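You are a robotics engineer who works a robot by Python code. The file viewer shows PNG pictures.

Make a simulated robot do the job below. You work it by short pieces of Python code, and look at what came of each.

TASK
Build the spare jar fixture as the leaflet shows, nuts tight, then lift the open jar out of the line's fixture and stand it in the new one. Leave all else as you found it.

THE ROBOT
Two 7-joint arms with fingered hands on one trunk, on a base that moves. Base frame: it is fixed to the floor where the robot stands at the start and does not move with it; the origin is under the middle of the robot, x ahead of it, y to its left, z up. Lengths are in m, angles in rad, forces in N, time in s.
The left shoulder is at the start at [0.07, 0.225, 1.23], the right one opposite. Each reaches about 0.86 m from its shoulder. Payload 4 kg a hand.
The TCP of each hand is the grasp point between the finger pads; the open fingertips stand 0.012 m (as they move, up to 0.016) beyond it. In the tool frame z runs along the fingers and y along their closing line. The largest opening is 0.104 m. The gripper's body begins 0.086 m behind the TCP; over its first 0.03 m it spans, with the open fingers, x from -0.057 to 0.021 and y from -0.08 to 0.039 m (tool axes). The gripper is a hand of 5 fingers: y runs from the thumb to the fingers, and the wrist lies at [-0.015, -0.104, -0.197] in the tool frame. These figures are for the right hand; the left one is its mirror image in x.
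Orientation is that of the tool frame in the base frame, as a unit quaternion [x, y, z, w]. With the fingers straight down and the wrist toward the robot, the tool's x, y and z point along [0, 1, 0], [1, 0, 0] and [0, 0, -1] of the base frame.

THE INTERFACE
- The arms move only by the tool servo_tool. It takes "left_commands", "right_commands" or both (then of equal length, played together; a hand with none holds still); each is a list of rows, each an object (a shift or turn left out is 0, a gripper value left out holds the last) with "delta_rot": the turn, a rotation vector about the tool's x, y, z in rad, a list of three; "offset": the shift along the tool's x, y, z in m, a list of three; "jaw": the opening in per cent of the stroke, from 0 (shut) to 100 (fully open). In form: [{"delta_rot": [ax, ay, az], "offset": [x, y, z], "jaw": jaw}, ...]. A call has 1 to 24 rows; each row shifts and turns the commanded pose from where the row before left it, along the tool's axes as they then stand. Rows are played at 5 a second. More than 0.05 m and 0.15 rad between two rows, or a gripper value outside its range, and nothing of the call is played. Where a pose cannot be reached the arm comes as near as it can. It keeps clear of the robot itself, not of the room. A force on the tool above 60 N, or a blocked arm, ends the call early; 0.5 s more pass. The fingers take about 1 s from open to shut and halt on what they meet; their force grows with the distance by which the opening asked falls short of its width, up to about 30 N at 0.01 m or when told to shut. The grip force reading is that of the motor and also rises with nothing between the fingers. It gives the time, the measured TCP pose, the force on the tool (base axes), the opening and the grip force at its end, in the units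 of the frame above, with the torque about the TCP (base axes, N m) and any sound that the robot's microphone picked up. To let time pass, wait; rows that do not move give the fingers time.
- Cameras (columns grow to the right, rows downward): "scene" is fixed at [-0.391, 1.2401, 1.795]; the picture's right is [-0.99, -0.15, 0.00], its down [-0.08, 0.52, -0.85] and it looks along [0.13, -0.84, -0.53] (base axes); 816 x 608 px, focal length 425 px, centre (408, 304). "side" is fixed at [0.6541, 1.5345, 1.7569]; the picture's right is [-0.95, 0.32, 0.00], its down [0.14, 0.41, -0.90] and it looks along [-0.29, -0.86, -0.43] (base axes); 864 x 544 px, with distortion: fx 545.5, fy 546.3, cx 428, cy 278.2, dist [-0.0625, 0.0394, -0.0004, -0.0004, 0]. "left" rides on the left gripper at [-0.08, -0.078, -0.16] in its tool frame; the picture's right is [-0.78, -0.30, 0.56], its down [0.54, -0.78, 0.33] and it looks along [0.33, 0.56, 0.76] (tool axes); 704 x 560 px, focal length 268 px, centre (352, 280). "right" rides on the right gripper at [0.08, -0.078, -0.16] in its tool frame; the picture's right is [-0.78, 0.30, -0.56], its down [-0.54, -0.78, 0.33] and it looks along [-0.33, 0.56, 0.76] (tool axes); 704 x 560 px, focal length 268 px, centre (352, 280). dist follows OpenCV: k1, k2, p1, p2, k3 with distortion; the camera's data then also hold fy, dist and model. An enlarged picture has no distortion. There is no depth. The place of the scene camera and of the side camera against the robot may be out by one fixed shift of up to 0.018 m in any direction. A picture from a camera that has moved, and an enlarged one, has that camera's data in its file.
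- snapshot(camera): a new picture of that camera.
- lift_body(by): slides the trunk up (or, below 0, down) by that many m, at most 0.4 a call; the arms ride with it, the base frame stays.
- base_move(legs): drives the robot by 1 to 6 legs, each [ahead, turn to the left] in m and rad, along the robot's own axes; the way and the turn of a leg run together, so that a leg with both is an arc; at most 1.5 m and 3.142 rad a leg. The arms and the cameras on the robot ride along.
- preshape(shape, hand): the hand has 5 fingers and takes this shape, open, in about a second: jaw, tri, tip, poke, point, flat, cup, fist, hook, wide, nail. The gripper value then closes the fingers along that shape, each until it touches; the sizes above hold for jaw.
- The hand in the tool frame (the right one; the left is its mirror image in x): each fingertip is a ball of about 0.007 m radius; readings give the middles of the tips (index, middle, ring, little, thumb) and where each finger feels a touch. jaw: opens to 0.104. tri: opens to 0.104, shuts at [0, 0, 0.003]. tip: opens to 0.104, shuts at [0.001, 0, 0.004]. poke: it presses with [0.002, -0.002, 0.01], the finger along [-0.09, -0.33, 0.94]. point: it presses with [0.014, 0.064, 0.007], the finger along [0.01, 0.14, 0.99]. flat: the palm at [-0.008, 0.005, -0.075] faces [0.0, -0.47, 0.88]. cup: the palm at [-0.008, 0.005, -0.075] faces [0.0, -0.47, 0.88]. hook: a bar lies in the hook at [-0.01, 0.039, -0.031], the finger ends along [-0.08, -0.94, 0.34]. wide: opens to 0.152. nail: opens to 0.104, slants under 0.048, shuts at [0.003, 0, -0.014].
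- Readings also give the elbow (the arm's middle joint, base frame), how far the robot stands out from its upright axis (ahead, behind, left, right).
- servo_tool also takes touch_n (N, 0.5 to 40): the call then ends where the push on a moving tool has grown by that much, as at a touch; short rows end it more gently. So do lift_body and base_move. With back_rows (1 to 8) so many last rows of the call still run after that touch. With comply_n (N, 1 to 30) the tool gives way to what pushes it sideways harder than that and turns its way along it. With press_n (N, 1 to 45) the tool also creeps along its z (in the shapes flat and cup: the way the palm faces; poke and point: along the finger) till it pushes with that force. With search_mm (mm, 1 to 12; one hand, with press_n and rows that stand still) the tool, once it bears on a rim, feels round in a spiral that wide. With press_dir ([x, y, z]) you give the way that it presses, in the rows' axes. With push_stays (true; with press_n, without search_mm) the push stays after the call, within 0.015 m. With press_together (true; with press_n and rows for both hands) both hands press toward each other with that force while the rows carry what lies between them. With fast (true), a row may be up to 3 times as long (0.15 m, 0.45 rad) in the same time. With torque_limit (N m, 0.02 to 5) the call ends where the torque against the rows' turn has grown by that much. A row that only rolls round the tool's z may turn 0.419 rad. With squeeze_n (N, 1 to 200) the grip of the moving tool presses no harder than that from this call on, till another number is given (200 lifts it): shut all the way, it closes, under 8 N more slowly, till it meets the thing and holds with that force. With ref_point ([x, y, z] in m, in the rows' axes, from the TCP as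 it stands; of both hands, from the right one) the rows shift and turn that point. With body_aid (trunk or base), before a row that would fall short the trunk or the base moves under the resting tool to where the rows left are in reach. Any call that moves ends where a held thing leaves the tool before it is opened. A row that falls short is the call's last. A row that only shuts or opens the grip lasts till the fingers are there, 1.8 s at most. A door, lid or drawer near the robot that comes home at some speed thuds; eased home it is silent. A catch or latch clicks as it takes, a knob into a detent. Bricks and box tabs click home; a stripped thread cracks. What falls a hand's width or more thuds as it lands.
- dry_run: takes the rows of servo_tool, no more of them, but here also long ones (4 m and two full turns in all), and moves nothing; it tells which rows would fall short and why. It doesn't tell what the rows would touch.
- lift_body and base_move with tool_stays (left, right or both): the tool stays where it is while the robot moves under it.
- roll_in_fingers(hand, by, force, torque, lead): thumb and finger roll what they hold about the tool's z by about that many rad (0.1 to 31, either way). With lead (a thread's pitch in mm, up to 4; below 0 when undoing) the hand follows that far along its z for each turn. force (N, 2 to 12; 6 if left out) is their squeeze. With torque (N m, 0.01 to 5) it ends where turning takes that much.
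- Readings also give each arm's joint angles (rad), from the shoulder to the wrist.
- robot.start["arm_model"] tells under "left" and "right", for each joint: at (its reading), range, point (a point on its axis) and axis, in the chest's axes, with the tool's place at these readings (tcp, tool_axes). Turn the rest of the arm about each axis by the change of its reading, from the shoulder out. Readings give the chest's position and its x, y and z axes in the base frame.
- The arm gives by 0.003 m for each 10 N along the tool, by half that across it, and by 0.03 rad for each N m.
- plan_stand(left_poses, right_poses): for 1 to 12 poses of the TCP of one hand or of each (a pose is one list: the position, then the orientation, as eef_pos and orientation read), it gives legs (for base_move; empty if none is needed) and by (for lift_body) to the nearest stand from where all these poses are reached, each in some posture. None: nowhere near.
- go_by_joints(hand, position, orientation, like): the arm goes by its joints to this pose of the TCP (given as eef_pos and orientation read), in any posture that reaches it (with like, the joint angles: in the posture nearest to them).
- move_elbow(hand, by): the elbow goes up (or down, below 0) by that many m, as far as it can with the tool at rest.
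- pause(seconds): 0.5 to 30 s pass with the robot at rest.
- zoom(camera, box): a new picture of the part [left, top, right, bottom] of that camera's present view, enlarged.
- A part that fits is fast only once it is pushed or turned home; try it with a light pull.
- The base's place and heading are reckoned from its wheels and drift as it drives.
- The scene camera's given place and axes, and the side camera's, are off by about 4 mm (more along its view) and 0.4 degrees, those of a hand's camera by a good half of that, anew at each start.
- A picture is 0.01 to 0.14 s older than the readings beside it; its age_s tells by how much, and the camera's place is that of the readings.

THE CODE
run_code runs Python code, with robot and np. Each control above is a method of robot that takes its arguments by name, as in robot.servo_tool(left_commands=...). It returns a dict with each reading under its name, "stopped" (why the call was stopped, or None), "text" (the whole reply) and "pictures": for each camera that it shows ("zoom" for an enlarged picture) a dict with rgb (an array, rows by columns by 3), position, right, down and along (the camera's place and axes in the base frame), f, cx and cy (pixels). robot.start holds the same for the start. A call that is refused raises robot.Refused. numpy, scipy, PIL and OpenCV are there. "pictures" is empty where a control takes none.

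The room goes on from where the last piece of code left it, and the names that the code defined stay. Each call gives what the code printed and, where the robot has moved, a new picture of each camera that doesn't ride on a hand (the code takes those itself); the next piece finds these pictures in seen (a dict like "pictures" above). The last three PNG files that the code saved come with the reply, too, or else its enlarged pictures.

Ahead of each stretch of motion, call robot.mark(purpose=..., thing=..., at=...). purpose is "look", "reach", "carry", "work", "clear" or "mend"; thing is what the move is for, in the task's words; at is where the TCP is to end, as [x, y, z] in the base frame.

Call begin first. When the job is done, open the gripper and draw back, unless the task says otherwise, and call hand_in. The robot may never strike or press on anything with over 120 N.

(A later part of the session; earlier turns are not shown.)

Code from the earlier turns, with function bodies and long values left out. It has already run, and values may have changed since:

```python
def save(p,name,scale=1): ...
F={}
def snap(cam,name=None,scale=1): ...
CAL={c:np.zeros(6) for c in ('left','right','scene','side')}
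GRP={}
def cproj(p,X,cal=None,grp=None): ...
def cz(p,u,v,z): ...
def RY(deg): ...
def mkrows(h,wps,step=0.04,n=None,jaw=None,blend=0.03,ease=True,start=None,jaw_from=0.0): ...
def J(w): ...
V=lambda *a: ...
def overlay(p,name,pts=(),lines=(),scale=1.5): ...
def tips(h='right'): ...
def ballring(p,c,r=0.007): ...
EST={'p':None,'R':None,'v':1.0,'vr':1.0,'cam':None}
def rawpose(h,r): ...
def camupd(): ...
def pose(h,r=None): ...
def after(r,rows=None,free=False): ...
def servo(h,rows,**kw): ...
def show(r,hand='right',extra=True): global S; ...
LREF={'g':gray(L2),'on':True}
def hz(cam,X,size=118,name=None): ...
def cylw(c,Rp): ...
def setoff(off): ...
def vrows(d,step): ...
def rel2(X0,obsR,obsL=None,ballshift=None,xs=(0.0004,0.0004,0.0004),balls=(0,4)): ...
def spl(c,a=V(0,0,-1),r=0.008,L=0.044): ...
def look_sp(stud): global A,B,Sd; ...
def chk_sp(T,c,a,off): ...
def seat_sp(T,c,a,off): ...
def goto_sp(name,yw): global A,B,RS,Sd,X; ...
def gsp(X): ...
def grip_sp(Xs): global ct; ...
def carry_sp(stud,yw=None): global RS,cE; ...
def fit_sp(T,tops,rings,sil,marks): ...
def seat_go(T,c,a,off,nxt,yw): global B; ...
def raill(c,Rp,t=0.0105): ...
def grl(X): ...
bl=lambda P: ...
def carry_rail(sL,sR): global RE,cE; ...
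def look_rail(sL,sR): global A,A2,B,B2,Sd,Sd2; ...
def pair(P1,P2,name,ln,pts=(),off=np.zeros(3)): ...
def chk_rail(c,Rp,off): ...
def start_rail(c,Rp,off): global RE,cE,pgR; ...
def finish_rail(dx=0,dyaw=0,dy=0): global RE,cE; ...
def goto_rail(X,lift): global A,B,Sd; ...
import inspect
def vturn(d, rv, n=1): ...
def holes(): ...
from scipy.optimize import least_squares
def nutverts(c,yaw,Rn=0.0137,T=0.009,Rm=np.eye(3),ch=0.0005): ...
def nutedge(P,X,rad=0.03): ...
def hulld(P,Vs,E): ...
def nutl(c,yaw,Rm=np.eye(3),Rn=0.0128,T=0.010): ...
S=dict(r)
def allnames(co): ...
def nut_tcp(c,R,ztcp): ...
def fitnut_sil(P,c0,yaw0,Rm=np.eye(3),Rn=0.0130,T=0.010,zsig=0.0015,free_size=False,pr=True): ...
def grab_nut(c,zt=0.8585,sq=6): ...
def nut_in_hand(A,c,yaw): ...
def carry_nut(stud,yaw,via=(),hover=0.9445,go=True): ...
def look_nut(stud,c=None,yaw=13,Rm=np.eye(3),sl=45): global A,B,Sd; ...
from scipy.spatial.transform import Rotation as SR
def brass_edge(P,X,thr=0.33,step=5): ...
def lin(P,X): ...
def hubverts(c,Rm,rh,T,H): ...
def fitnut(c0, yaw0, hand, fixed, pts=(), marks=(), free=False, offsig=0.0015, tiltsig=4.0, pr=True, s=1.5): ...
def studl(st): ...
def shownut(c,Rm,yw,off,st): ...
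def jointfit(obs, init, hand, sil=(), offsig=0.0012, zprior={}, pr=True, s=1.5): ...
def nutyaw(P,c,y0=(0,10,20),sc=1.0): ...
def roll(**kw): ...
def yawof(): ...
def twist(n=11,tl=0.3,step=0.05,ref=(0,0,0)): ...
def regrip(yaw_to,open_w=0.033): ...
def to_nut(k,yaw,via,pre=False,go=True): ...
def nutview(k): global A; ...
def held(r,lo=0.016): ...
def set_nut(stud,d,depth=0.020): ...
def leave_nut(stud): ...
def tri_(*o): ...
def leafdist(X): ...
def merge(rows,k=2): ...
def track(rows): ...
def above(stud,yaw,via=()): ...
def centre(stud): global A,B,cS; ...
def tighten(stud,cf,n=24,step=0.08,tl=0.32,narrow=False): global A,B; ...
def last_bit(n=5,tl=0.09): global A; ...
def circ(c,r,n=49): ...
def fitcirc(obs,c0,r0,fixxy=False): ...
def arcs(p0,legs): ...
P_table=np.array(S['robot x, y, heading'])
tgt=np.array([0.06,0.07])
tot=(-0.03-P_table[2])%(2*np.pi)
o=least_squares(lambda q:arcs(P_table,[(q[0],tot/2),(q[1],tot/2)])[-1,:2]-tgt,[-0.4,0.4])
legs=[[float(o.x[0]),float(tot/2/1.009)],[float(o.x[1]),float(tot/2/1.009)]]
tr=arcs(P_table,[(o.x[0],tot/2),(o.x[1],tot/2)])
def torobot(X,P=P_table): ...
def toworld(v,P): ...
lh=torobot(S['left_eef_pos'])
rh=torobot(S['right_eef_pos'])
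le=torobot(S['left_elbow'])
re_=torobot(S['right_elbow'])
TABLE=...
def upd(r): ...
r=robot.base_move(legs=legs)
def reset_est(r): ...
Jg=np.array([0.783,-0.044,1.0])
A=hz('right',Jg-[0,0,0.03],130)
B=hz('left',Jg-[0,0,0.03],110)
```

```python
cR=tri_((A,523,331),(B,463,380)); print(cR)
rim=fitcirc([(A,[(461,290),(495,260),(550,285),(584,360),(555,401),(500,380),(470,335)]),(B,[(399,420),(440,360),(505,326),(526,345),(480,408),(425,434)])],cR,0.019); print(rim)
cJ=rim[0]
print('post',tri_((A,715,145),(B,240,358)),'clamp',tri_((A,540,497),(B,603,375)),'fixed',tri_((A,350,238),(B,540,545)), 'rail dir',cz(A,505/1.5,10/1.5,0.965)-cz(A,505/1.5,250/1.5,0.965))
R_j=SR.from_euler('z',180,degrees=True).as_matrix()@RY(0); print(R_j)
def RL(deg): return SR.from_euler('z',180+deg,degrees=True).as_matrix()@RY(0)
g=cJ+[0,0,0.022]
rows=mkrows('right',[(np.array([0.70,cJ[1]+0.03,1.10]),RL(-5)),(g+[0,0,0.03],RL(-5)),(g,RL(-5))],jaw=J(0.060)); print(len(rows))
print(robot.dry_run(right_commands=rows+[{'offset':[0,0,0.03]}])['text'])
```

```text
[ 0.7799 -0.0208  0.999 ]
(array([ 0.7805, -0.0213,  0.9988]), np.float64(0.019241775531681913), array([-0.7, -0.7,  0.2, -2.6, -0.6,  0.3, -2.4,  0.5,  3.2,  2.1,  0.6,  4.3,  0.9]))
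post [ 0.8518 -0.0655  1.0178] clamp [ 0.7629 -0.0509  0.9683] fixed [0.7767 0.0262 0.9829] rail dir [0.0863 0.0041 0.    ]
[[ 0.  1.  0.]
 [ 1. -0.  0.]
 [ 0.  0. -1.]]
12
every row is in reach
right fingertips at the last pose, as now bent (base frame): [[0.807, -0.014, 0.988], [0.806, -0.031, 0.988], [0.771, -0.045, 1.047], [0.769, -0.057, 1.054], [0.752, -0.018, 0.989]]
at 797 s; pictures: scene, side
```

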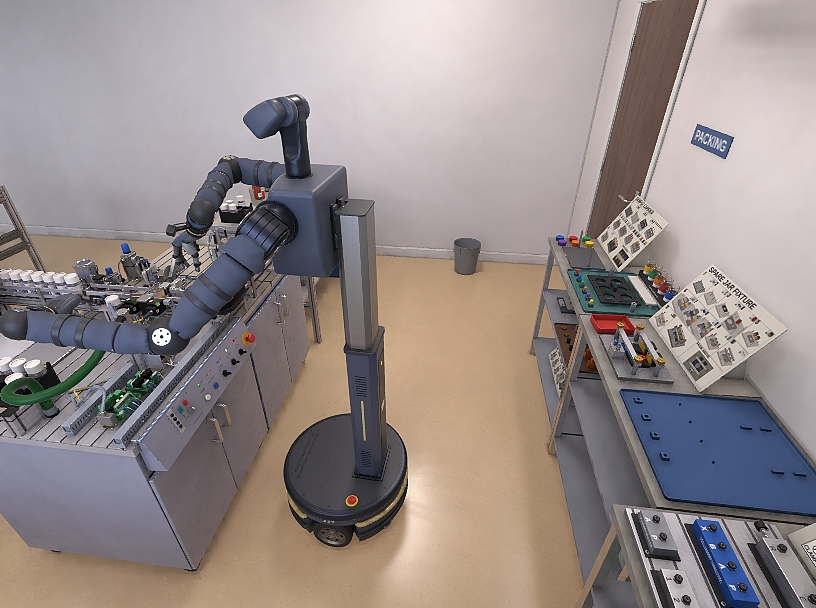

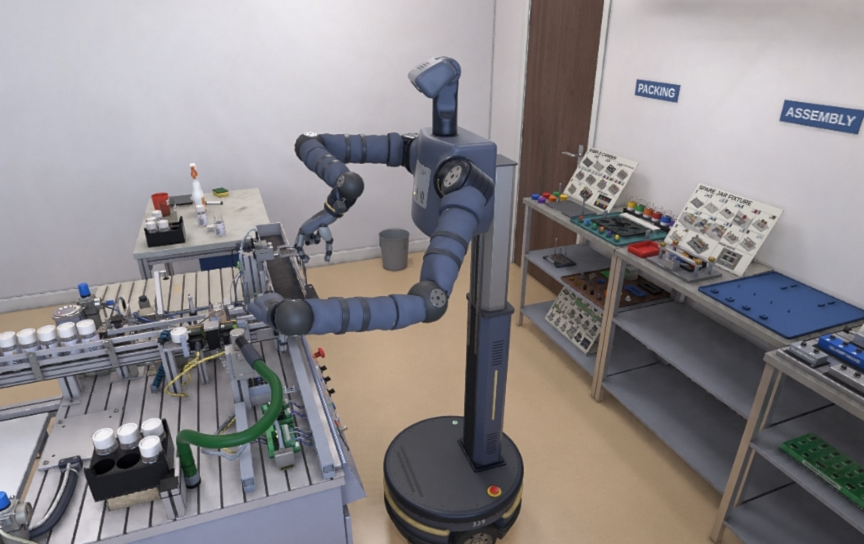

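```python
robot.mark(purpose='reach',thing='open jar',at=[float(cJ[0]),float(cJ[1]),0.995])
g=np.array([cJ[0],cJ[1],1.024])
rows=mkrows('right',[(np.array([0.72,cJ[1]+0.025,1.09]),RL(0)),(g+[0,0,0.025],RL(0)),(g,RL(0))],jaw=J(0.058))
r=servo('right',rows+[{'offset':[0,0,0]}]*2)
T=tips('right')
A=hz('right',cJ,140); overlay(A,'a.png',[cJ],[circ(cJ,0.019)]+[ballring(A,T[i]) for i in (0,1,4)])
B=hz('left',cJ+[0,0,0.005],55); overlay(B,'b.png',[cJ],[circ(cJ,0.019)]+[ballring(B,T[i]) for i in (0,1,4)])
print(S['right_fingertips'])
```

```text
t 800.1 right pos [ 0.7792 -0.0204  1.0233] F [0.0, -0.38, -0.61] M [0.01, -0.01, 0.0] w 0.0578 gf 0.0
Traceback (most recent call last):
  File "code248", line 6, in <module>
    A=hz('right',cJ,140); overlay(A,'a.png',[cJ],[circ(cJ,0.019)]+[ballring(A,T[i]) for i in (0,1,4)])
                                                                   ~~~~~~~~^^^^^^^^
  File "code20", line 33, in ballring
    return circ(c,r,np.array([a,b,d]).T)
  File "code238", line 2, in circ
    a=np.linspace(0,2*np.pi,n); return np.array(c)+np.c_[np.cos(a),np.sin(a),0*a]*r
TypeError: only integer scalar arrays can be converted to a scalar index
at 800 s; pictures: scene, side, 1561_zoom.png
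```

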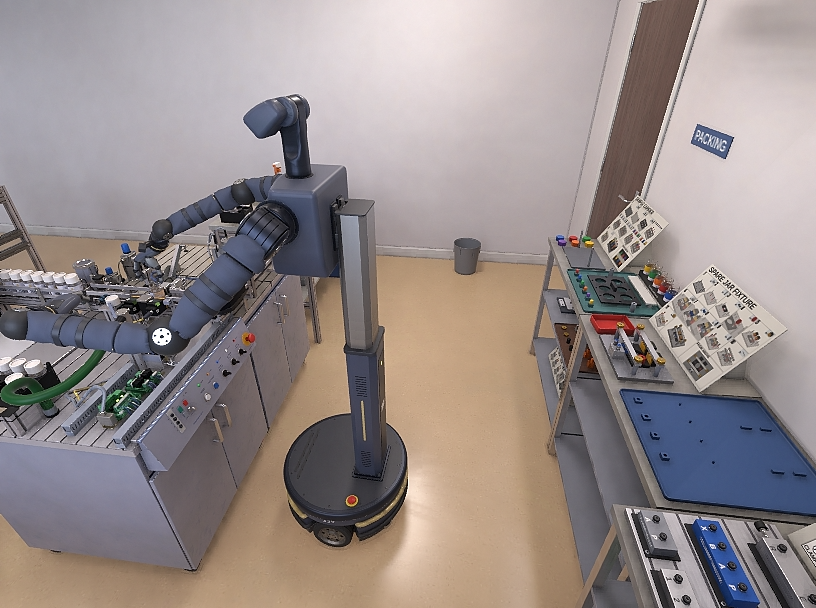

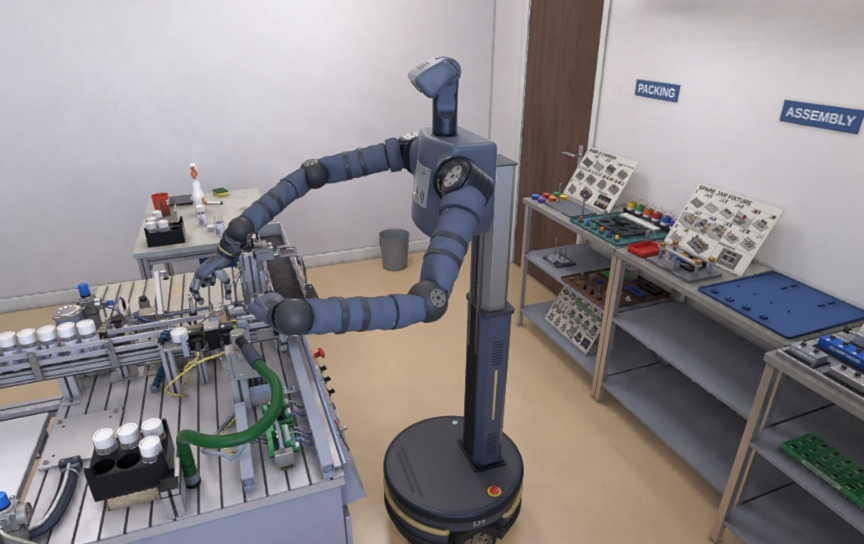

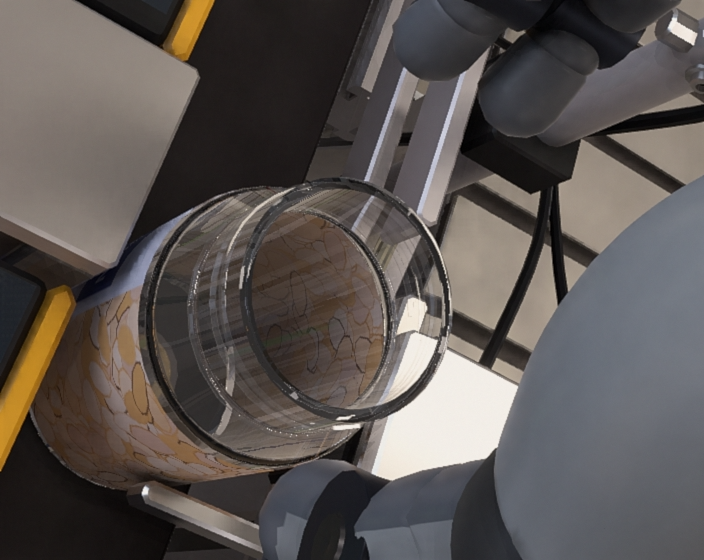

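```python
def circ(c,r,Rm=np.eye(3)):
    a=np.linspace(0,2*np.pi,49); return np.array(c)+(np.c_[np.cos(a),np.sin(a),0*a]*r)@np.array(Rm).T
print(cJ)
```

```text
[ 0.7805 -0.0213  0.9988]
at 800 s; pictures: none, as the robot has not moved
```

```python
cJ=np.array([0.7805,-0.0213,1.000])
A=hz('right',cJ+V(0,0,-0.005),170); B=hz('left',cJ+V(0,0,-0.02),100)
ln=[circ(cJ,0.019),circ(cJ-V(0,0,0.026),0.0235)]
overlay(A,'a.png',lines=ln+[ballring(A,t) for t in tips()],pts=[cJ])
overlay(B,'b.png',lines=ln+[ballring(B,t) for t in tips()],pts=[cJ])
print(tips(),pose('right'))
```

```text
[[ 0.8152 -0.0114  1.0197]
 [ 0.8156 -0.028   1.0192]
 [ 0.7717 -0.0453  1.0778]
 [ 0.7711 -0.0573  1.0851]
 [ 0.7423 -0.02    1.0199]] (array([ 0.7792, -0.0204,  1.0233]), array([[ 0.0008,  1.    ,  0.0008],
       [ 1.    , -0.0008,  0.0039],
       [ 0.0039,  0.0008, -1.    ]]))
at 800 s; pictures: a.png, b.png
```

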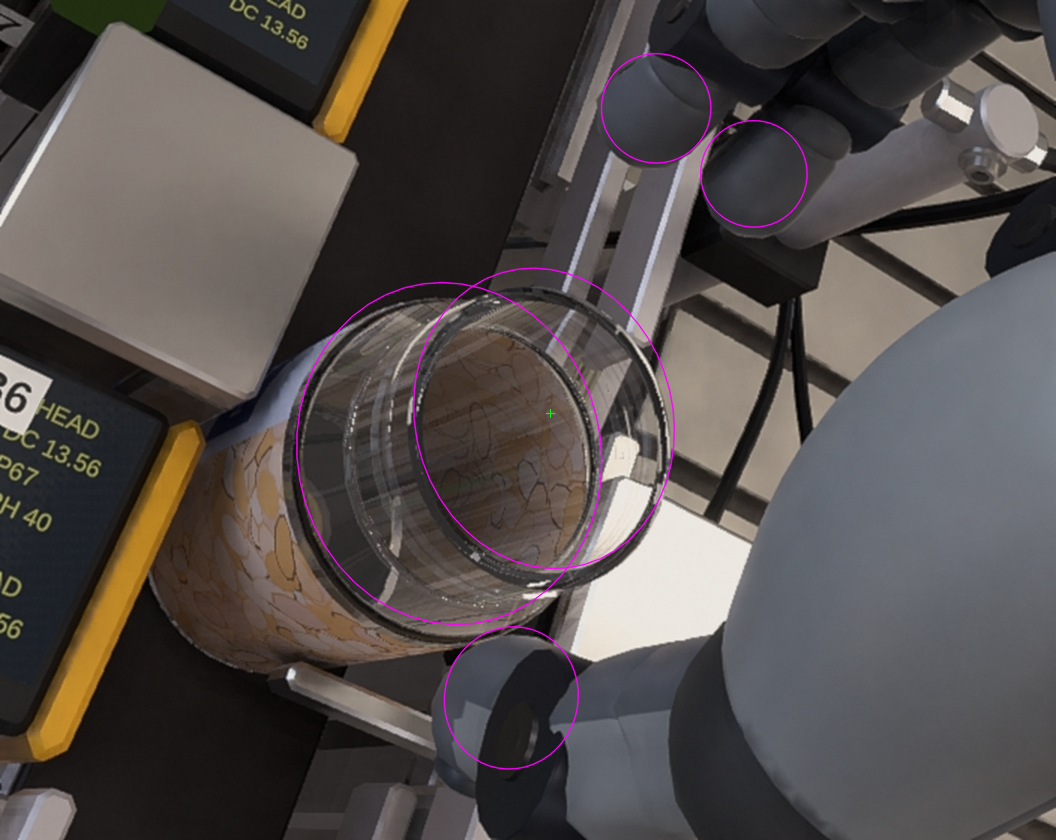

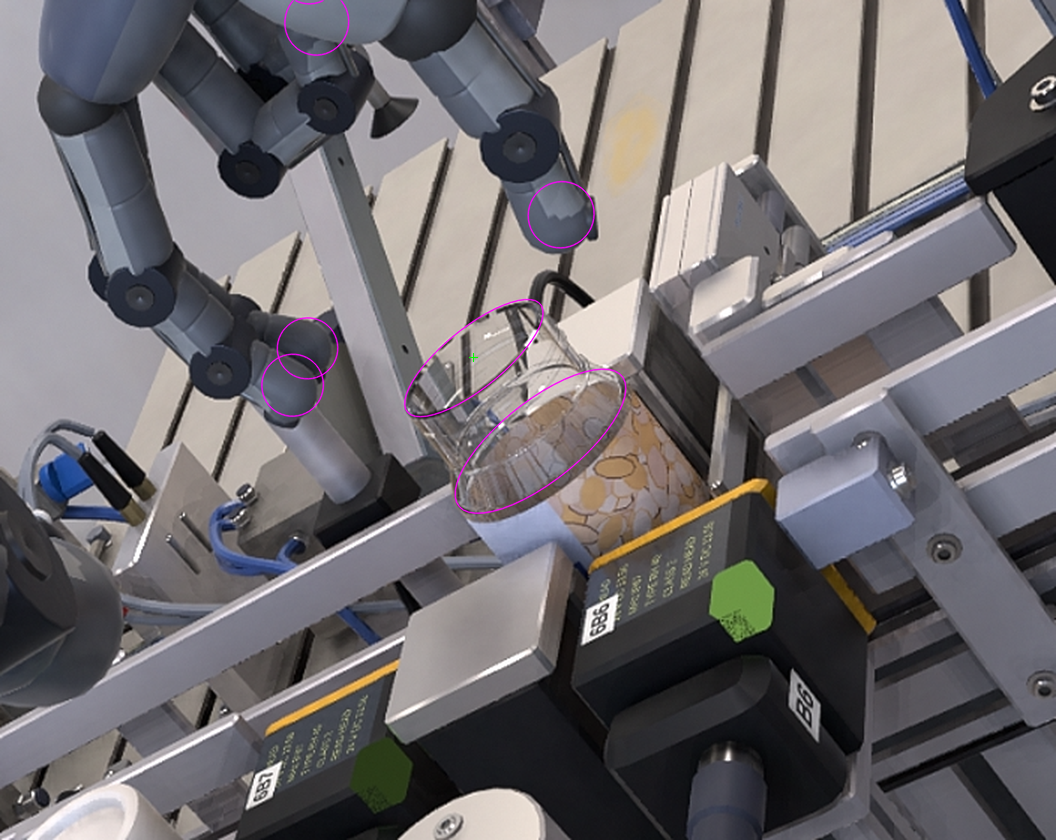

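```python
ptsA=[(520,287),(470,302),(432,352),(416,420),(430,495),(480,562),(550,591),(620,568),(660,505),(671,440),(650,362),(590,303)]
for z in (0.998,1.000,1.002):
    def res(q):
        c=V(0.7805+q[0]*1e-3,-0.0213+q[1]*1e-3,z); uv=np.array([cproj(A,x)[:2] for x in circ(c,0.019+q[2]*1e-3)])*1.5
        from scipy.interpolate import splprep,splev
        tck,_=splprep(uv.T,s=0,per=1); d=np.array(splev(np.linspace(0,1,3000),tck)).T; m=d.mean(0)
        out=[]
        for w in ptsA:
            i=np.linalg.norm(d-w,axis=1).argmin(); out.append(np.linalg.norm(np.array(w)-m)-np.linalg.norm(d[i]-m))
        return np.array(out)
    o=least_squares(res,np.zeros(3),diff_step=None,jac=lambda q:np.array([(res(q+e*0.2)-res(q-e*0.2))/0.4 for e in np.eye(3)]).T)
    print(z,o.x,np.round(o.fun,1))
    if z==1.0: cA=V(0.7805+o.x[0]*1e-3,-0.0213+o.x[1]*1e-3,z); rA=0.019+o.x[2]*1e-3
ln=[circ(cA,rA),circ(cA-V(0,0,0.026),0.0235),circ(cA-V(0,0,0.088),0.0235)]
overlay(A,'a.png',lines=ln,pts=[cA]); print(cA,rA)
# fingertips seen by left camera
print(tri_((A,655,108),(B,291,398)), tips()[0])
```

```text
0.998 [-1.4659 -1.7947  0.0405] [ 1.   4.3 -0.9 -2.7 -2.4 -0.5  3.5  2.4 -3.1 -1.9 -0.2 -0.9]
1.0 [-2.3068 -0.9143 -0.1647] [ 1.   4.3 -0.9 -2.6 -2.4 -0.5  3.5  2.4 -3.1 -1.9 -0.2 -0.9]
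1.002 [-3.1467 -0.0299 -0.3713] [ 1.   4.2 -0.9 -2.7 -2.4 -0.5  3.5  2.4 -3.1 -1.9 -0.2 -0.9]
[ 0.7782 -0.0222  1.    ] 0.018835266257297464
[ 0.818  -0.0127  1.0164] [ 0.8152 -0.0114  1.0197]
at 800 s; pictures: a.png
```

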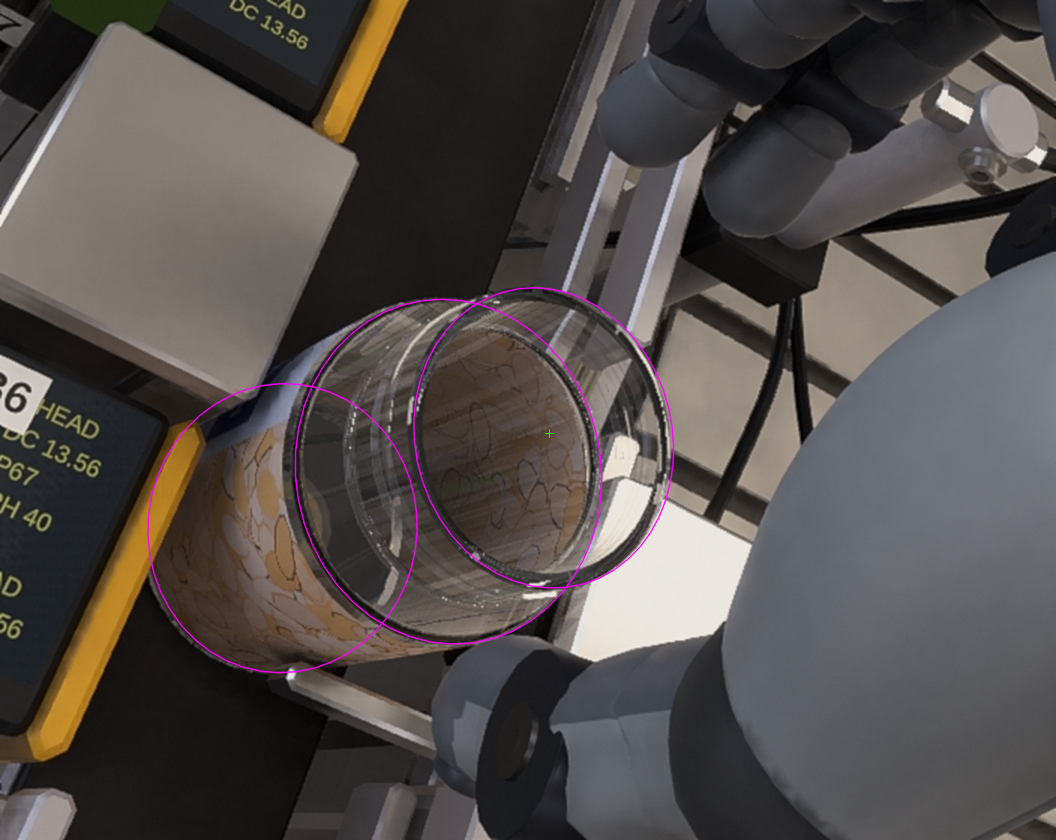

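```python
tgt=V(0.7775,-0.0224,0.9950)
robot.mark(purpose='reach',thing='open jar',at=tgt.tolist())
rows=mkrows('right',[(tgt,RL(0))],step=0.008,jaw=J(0.052))
print(len(rows))
r=servo('right',rows+[{}],touch_n=4)
A=hz('right',cA+V(0,0,-0.005),200); B=hz('left',cJ+V(0,0,-0.02),100)
ln=[circ(cA,rA)]
pair(A,B,'a.png',ln+[ballring(A,t) for t in tips()[[0,1,4]]])
print(tips())
```

```text
6
t 802.0 right pos [ 0.7783 -0.0223  0.9952] F [0.4, -0.4, 0.3] M [0.0, 0.04, -0.01] w 0.0513 gf 0.2
[[ 0.8117 -0.0137  0.9903]
 [ 0.8112 -0.0301  0.9913]
 [ 0.7707 -0.0468  1.0499]
 [ 0.7699 -0.0576  1.0577]
 [ 0.7441 -0.0223  0.9921]]
at 802 s; pictures: scene, side, a.png
```

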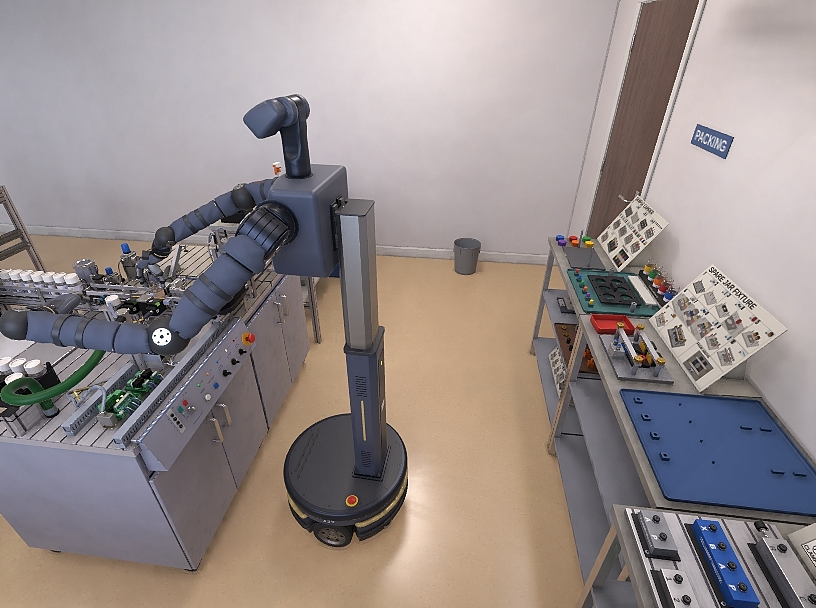

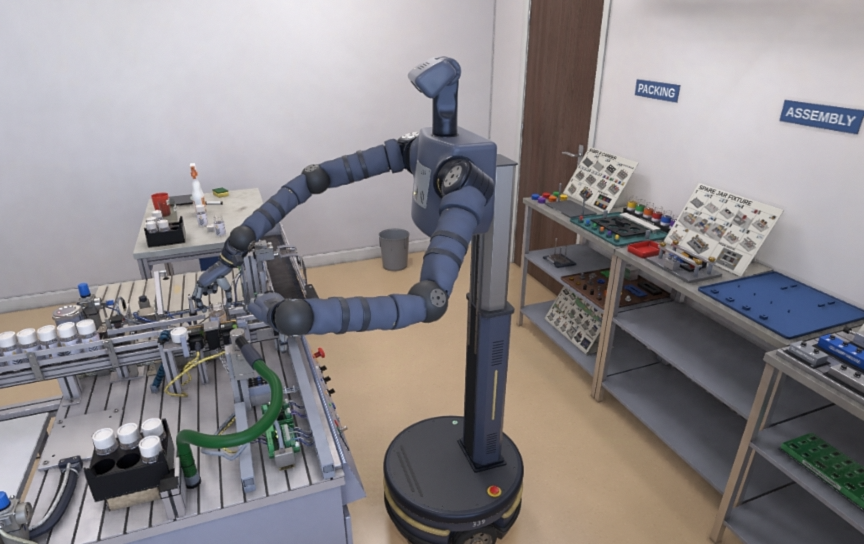

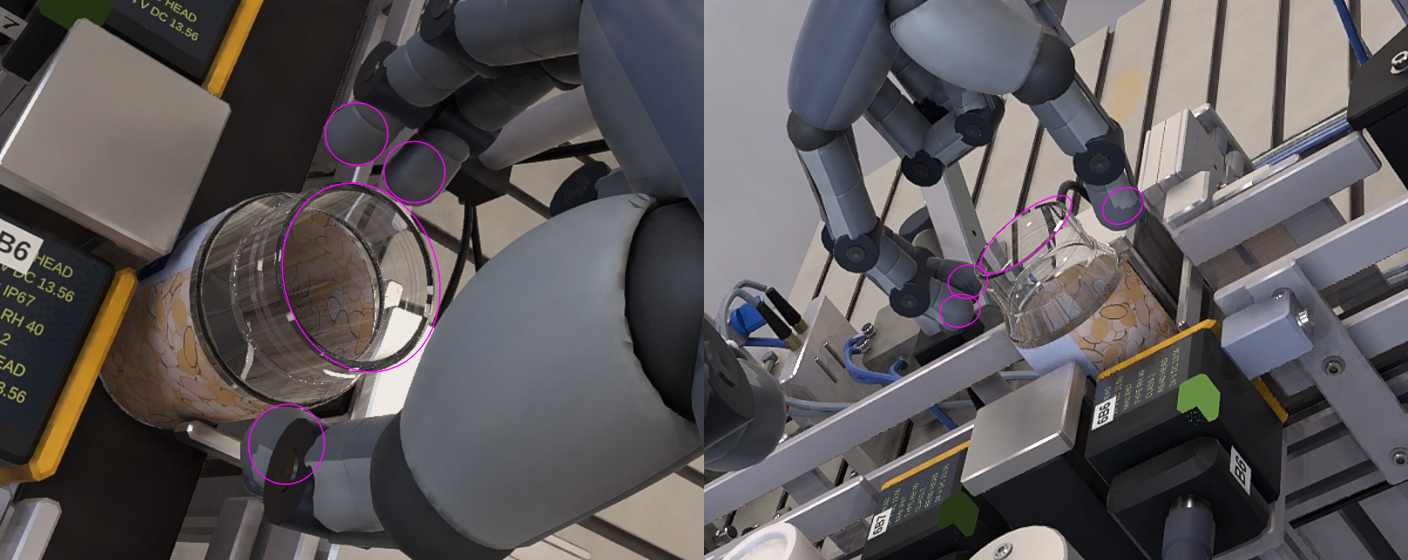

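```python
A0=A;B0=B
r=servo('right',[{'jaw':0},{}],squeeze_n=14)
print(r['text'][:1500])
A=hz('right',cA+V(0,0,-0.005),200); B=hz('left',cJ+V(0,0,-0.02),100)
pair(A,B,'a.png',ln+[ballring(A,t) for t in tips()[[0,1,4]]])
print(tips())
```

```text
t 803.6 right pos [ 0.7785 -0.0222  0.9951] F [0.0, 0.06, 0.05] M [-0.02, 0.0, 0.01] w 0.0302 gf 14.8
  | right_touch: [[0.0077, 0.0179, 0.0033], [-0.007, 0.0175, 0.0044], -, -, [0.0004, -0.018, 0.0036]]
time: 803.6
left_eef_pos: [0.6263, 0.4, 1.1306]
left_orientation: [0.955, 0.142, 0.039, 0.258]
left_ft_force: [-0.2, 0.8, 0.2]
left_mean force: [-0.18, -0.24, 0.08]
left_moment: [0.01, 0.0, -0.03]
left_gripper_width: 0.104
left_grip_force: 0.0
left_shape: jaw
left_fingertips: [[-0.0059, 0.0586, 0.0028], [0.0107, 0.0599, 0.0037], [0.0277, 0.0597, 0.0005], [0.0426, 0.0575, -0.0193], [0.0, -0.0594, 0.0013]]
left_joint angles: [0.672, 0.682, -0.087, 1.093, 1.766, -1.607, -1.332]
left_elbow: [0.2915, 0.5007, 1.1934]
right_eef_pos: [0.7794, -0.0219, 0.9956]
right_orientation: [0.707, 0.707, -0.001, 0.002]
right_ft_force: [-0.8, -0.3, 0.3]
right_mean force: [0.0, 0.06, 0.05]
right_moment: [-0.02, 0.0, 0.01]
right_gripper_width: 0.0302
right_grip_force: 14.8
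right_shape: tri
right_fingertips: [[0.0081, 0.0223, 0.0036], [-0.0091, 0.0206, 0.0046], [-0.0236, -0.0066, -0.0601], [-0.035, -0.0076, -0.0666], [-0.0002, -0.0235, 0.003]]
right_touch: [[0.0077, 0.0179, 0.0033], [-0.007, 0.0175, 0.0044], -, -, [0.0004, -0.018, 0.0036]]
right_joint angles: [1.351, 0.19, -1.836, 0.827, -2.1, 0.747, -2.149]
right_elbow: [0.4309, -0.1988, 1.3055]
right joints allow a turn about the tool's z of: [0.698, -0.349]
trunk travel left (down, up): [-0.876, 0.064]
robot x, y, heading: [0.0416, 0.0727, -0.003]
stands out: [0.794, 0.27, 0.57, 0.345]
chest position: [0.045, 0.0724, 1.3808]
chest axes: [[1.0, -0.001, -0.0003], [0.001, 1.0, -0.0001], [0.0003, 0.0001, 1.0]]
[[ 0.8008 -0.0141  0.9915]
 [ 0.7991 -0.0313  0.9905]
 [ 0.7718 -0.0456  1.0552]
 [ 0.7708 -0.0569  1.0618]
 [ 0.755  -0.0224  0.992 ]]
at 804 s; pictures: scene, side, a.png
```

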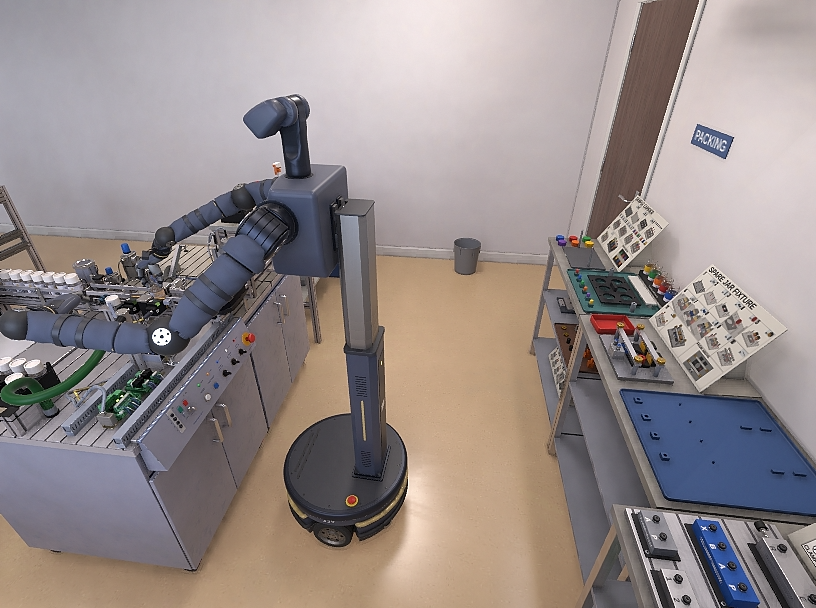

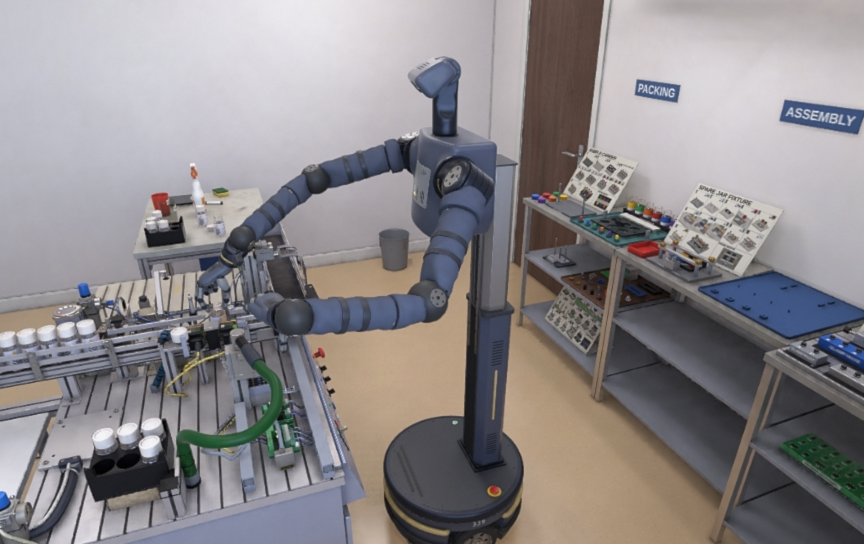

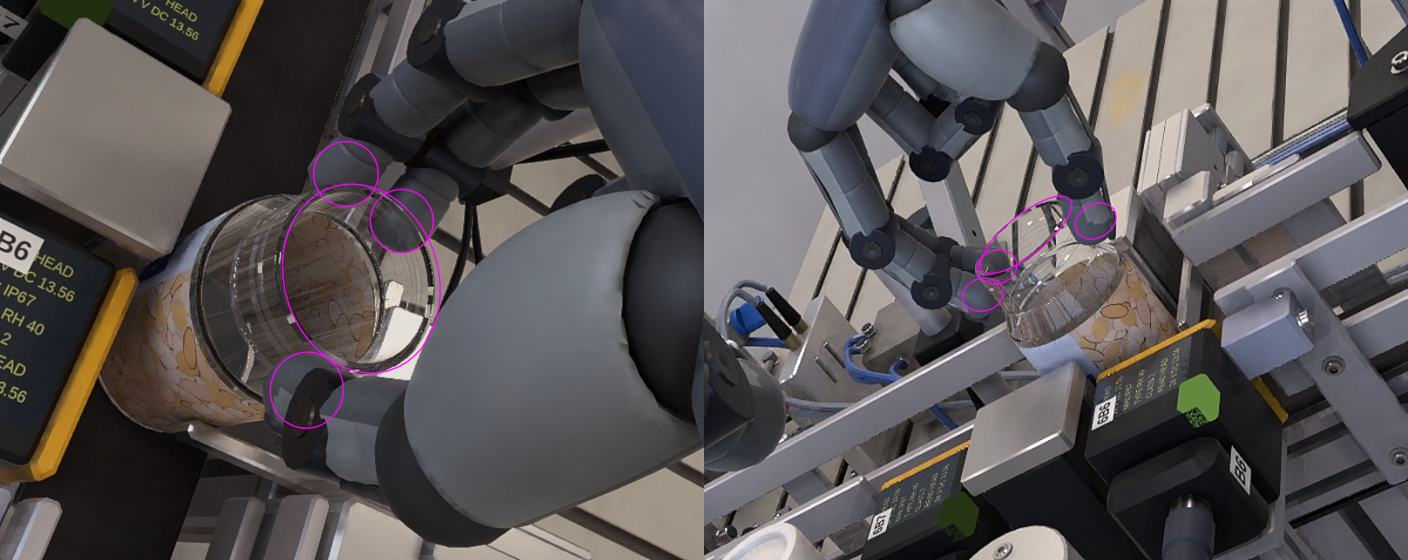

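```python
p,R=pose('right')
carry=V(0.533,0.086,1.19)
rows=mkrows('right',[(p+V(0,0,0.12),RL(0)),(V(0.70,0.01,1.18),RL(0)),(carry,RL(0))],step=0.035)
print(len(rows)); print(robot.dry_run(right_commands=rows[:24])['text'][:600])
robot.mark(purpose='carry',thing='open jar',at=carry.tolist())
r=servo('right',vrows(V(0,0,0.025),0.005),touch_n=6)
print(r['stopped'],r['right_touch'])
A=hz('right',cA+V(0,0,0.02),200); B=hz('left',cJ+V(0,0,-0.0),130)
pair(A,B,'a.png',[circ(cA+pose('right')[0]-p,rA)])
```

```text
14
every row is in reach
right fingertips at the last pose, as now bent (base frame): [[0.554, 0.094, 1.188], [0.553, 0.076, 1.188], [0.525, 0.061, 1.252], [0.524, 0.05, 1.259], [0.509, 0.085, 1.189]]
t 805.0 right pos [ 0.7778 -0.0225  1.0211] F [0.3, 0.0, -0.9] M [0.0, 0.0, 0.01] w 0.0295 gf 14.0
  | right_touch: [[0.0076, 0.0182, 0.0037], [-0.0068, 0.0163, 0.0038], -, -, [0.0002, -0.0174, 0.0035]]
None [[0.0076, 0.0182, 0.0037], [-0.0068, 0.0163, 0.0038], None, None, [0.0002, -0.0174, 0.0035]]
at 805 s; pictures: scene, side, a.png
```

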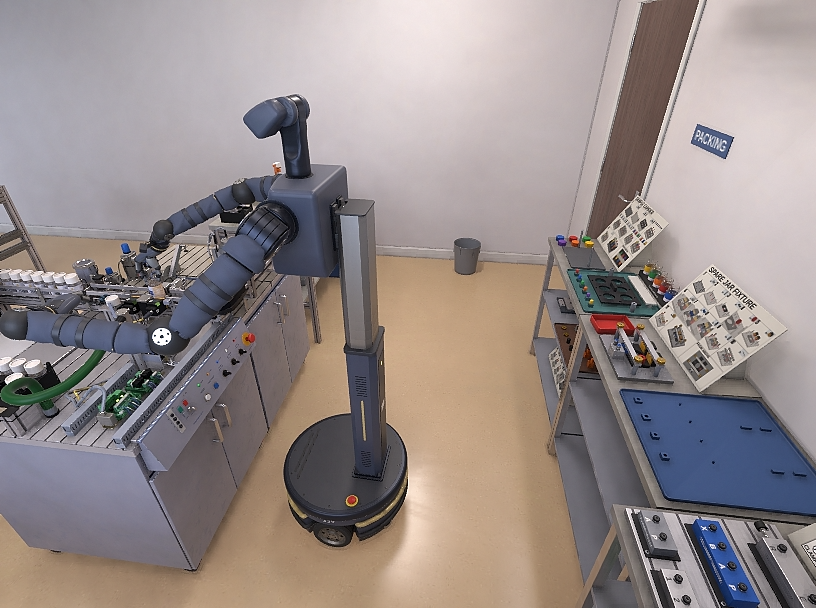

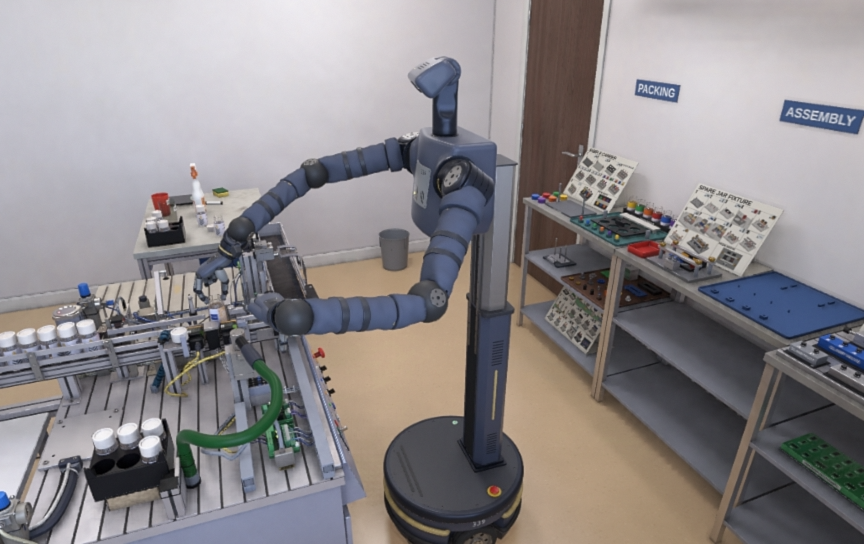

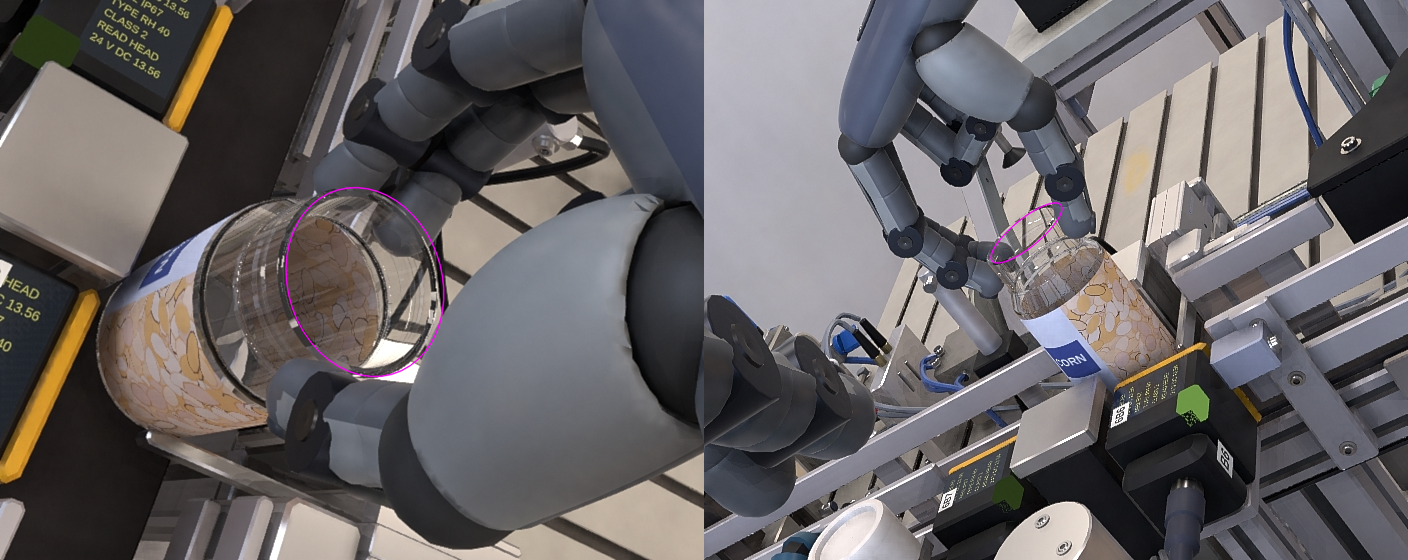

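```python
p,R=pose('right')
rows=mkrows('right',[(V(p[0],p[1],1.125),RL(0)),(V(0.70,0.01,1.185),RL(0)),(carry,RL(0))],step=0.026)
print(len(rows)); print(np.round(track(rows),3))
r=servo('right',rows+[{}])
p,R=pose('right')
A=hz('right',p+V(0,0,0.0),200); B=hz('left',p+V(0,0,-0.04),150)
cH=p+V(-0.0005,0,0.005)
pair(A,B,'a.png',[circ(cH,rA),circ(cH-V(0,0,0.088),0.0235)])
```

```text
18
[[ 0.778 -0.023  1.032]
 [ 0.778 -0.023  1.056]
 [ 0.778 -0.023  1.079]
 [ 0.777 -0.022  1.103]
 [ 0.771 -0.02   1.123]
 [ 0.758 -0.014  1.14 ]
 [ 0.741 -0.007  1.154]
 [ 0.723  0.     1.167]
 [ 0.704  0.008  1.179]
 [ 0.684  0.017  1.185]
 [ 0.663  0.027  1.186]
 [ 0.641  0.037  1.187]
 [ 0.62   0.047  1.187]
 [ 0.598  0.056  1.188]
 [ 0.576  0.066  1.189]
 [ 0.555  0.076  1.189]
 [ 0.539  0.083  1.19 ]
 [ 0.533  0.086  1.19 ]]
t 809.3 right pos [0.5325 0.0848 1.1928] F [0.3, 0.0, -1.3] M [-0.02, 0.01, -0.01] w 0.0297 gf 14.0
  | right_touch: [[0.0082, 0.0178, 0.0037], [-0.0075, 0.0173, 0.0037], -, -, [0.0006, -0.0177, 0.0027]]
at 809 s; pictures: scene, side, a.png
```

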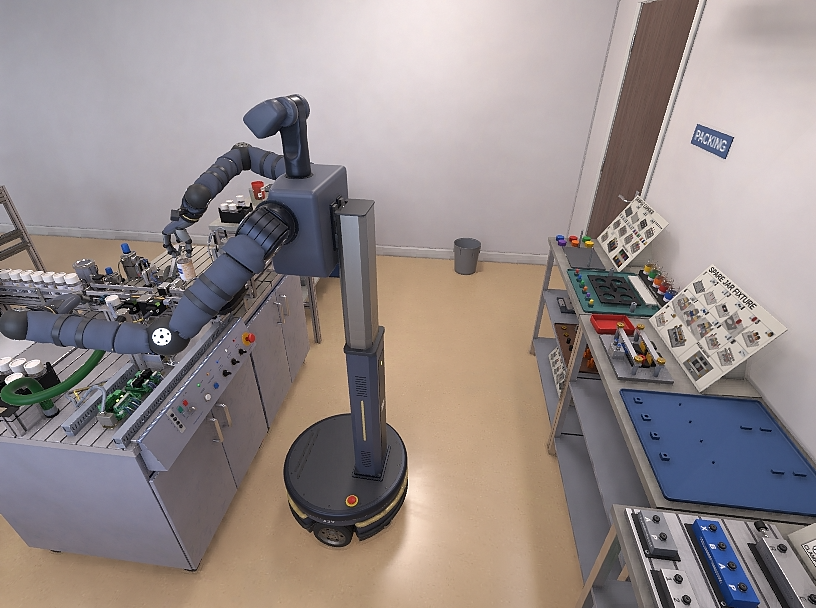

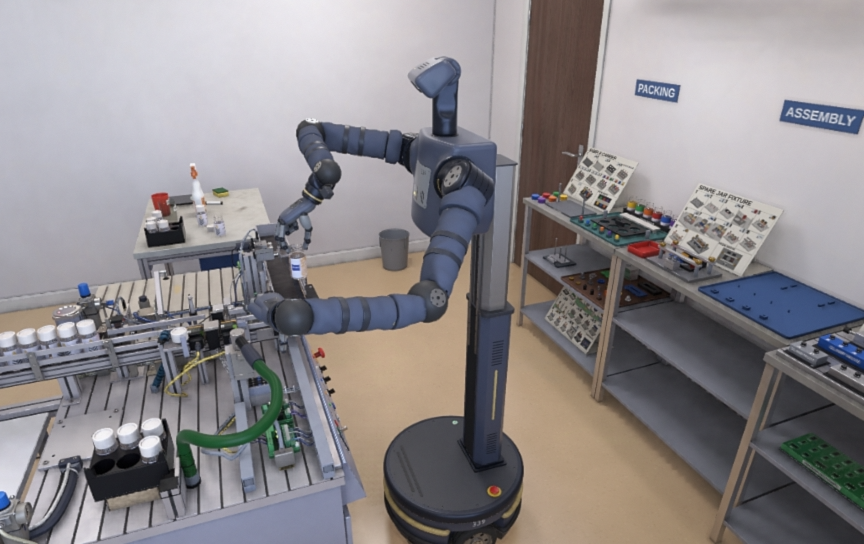

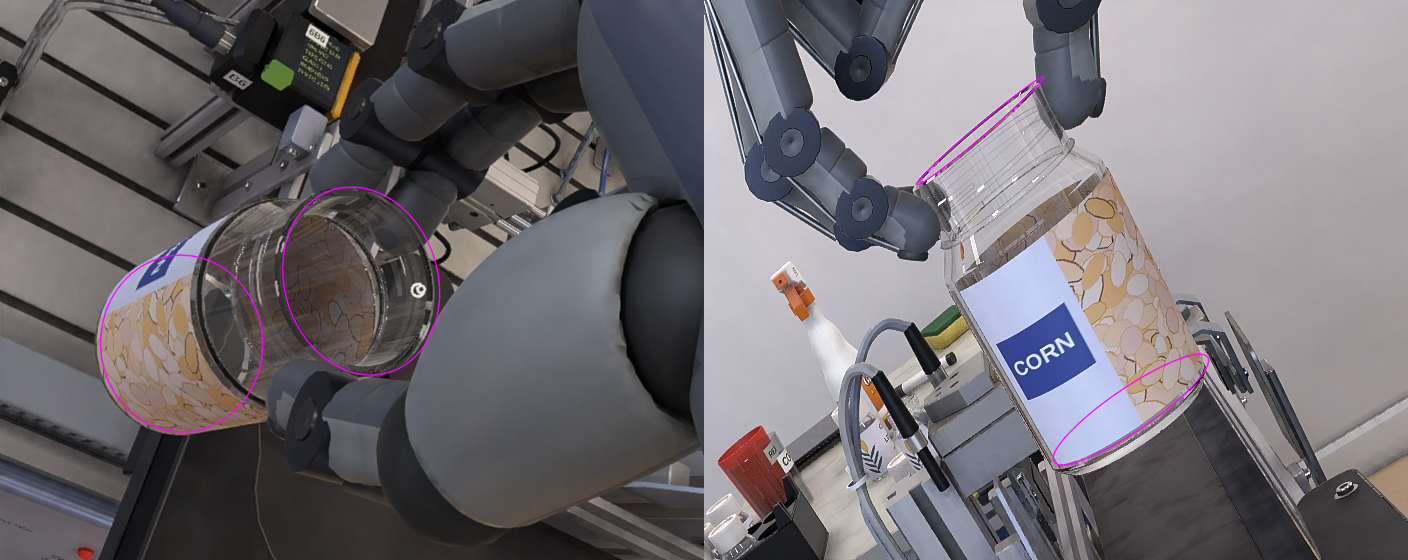

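```python
Aline,Bline=A,B; pl_line=pose('right'); 
P0=np.array(S['robot x, y, heading']); PT=np.array([-0.5141,-0.0058,-3.127])
print(P0, TABLE['P'])
def res(q):
    e=arcs(P0,[[q[0],q[1]],[q[2],PT[2]-P0[2]-q[1]]])[-1]
    return np.r_[e[:2]-PT[:2],(q[1]+1.562)*0.05]
o=least_squares(res,[-0.39,-1.55,0.516]); q=o.x
legs=[[q[0],q[1]],[q[2],PT[2]-P0[2]-q[1]]]; print(legs)
path=arcs(P0,legs)
def rob(X): 
    d=np.array(X[:2])-P0[:2]; c,s=np.cos(P0[2]),np.sin(P0[2]); return np.array([c*d[0]+s*d[1],-s*d[0]+c*d[1]])
def wor(P,x): 
    c,s=np.cos(P[2]),np.sin(P[2]); return P[:2]+np.array([c*x[0]-s*x[1],s*x[0]+c*x[1]])
pj=rob(pose('right')[0]); pL=rob(S['left_eef_pos']); 
Lp,LR_=pose('left'); wristL=Lp+LR_@V(0.015,-0.104,-0.197)
print('left wrist',wristL,'elbow',S['left_elbow'],'stands out',S['stands out'])
pW=rob(wristL)
for P in path[::3].tolist()+[path[-1]]:
    P=np.array(P); print(np.round(P,3),'jar',np.round(wor(P,pj),3),'L',np.round(wor(P,pL),3),'LW',np.round(wor(P,pW),3))
```

```text
[ 0.0416  0.0727 -0.003 ] [-0.5141 -0.0058 -3.127 ]
[[np.float64(-0.3793137470754202), np.float64(-1.562)], [np.float64(0.49687215043766103), np.float64(-1.5619999999999996)]]
left wrist [0.5854 0.5853 1.2484] elbow [0.2915, 0.5007, 1.1934] stands out [0.644, 0.27, 0.57, 0.367]
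[ 0.042  0.073 -0.003] jar [0.532 0.085] L [0.626 0.4  ] LW [0.585 0.585]
[-0.015  0.08  -0.237] jar [ 0.466 -0.023] L [0.63  0.262] LW [0.633 0.452]
[-0.068  0.099 -0.472] jar [ 0.375 -0.112] L [0.602 0.127] LW [0.649 0.311]
[-0.115  0.131 -0.706] jar [ 0.267 -0.177] L [0.543 0.003] LW [0.631 0.17 ]
[-0.154  0.172 -0.94 ] jar [ 0.147 -0.216] L [ 0.456 -0.105] LW [0.581 0.038]
[-0.182  0.222 -1.175] jar [ 0.02  -0.226] L [ 0.347 -0.19 ] LW [ 0.502 -0.08 ]
[-0.197  0.276 -1.409] jar [-0.105 -0.206] L [ 0.222 -0.247] LW [ 0.398 -0.176]
[-0.201  0.289 -1.643] jar [-0.223 -0.201] L [ 0.085 -0.317] LW [ 0.272 -0.289]
[-0.215  0.216 -1.877] jar [-0.351 -0.256] L [-0.078 -0.44 ] LW [ 0.111 -0.456]
[-0.246  0.149 -2.112] jar [-0.487 -0.279] L [-0.264 -0.521] LW [-0.084 -0.581]
[-0.291  0.09  -2.346] jar [-0.625 -0.27 ] L [-0.465 -0.558] LW [-0.304 -0.658]
[-0.349  0.043 -2.58 ] jar [-0.758 -0.23 ] L [-0.668 -0.546] LW [-0.535 -0.681]
[-0.417  0.011 -2.815] jar [-0.877 -0.16 ] L [-0.864 -0.488] LW [-0.765 -0.65 ]
[-0.489 -0.004 -3.049] jar [-0.977 -0.063] L [-1.04  -0.386] LW [-0.982 -0.567]
[-0.514 -0.006 -3.127] jar [-1.005 -0.027] L [-1.093 -0.343] LW [-1.049 -0.528]
at 809 s; pictures: none, as the robot has not moved
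```

```python
robot.mark(purpose='carry',thing='open jar',at=[-1.005,-0.0275,1.19])
r=robot.base_move(legs=[[float(a),float(b)] for a,b in legs])
print(r['text'][:400]); print(r['stopped'])
reset_est(r); print(S['robot x, y, heading'],S['left_eef_pos'])
p,R=pose('right')
A=snap('right'); B=snap('left')
save(A,'a.png'); save(B,'b.png')
```

```text
time: 817.7
left_eef_pos: [-1.0766, -0.3499, 1.13]
left_orientation: [-0.148, 0.954, 0.258, -0.04]
left_ft_force: [0.5, 0.7, 0.7]
left_moment: [0.01, -0.01, -0.04]
left_gripper_width: 0.104
left_grip_force: 0.0
left_shape: jaw
left_fingertips: [[-0.0059, 0.0586, 0.0028], [0.0107, 0.0599, 0.0037], [0.0277, 0.0597, 0.0005], [0.0426, 0.0575, -0.0193], [0.0, -0.0594, 0.0013]]
left_joint angles: [0.672
None
t 817.7 right pos [-0.9881 -0.0352  1.1935] F [0.4, 0.0, -0.5] M [0.0, 0.01, 0.03] w 0.0287 gf 13.6
  | right_touch: [[0.0078, 0.0179, 0.0042], [-0.0078, 0.0176, 0.0036], -, -, [0.0, -0.0183, 0.0026]]
  | cut short: leg 1, 2
[-0.9881 -0.0352  1.1935]
[-0.4988, -0.0151, -3.136] [-1.0766, -0.3499, 1.13]
at 818 s; pictures: scene, side, a.png, b.png
```

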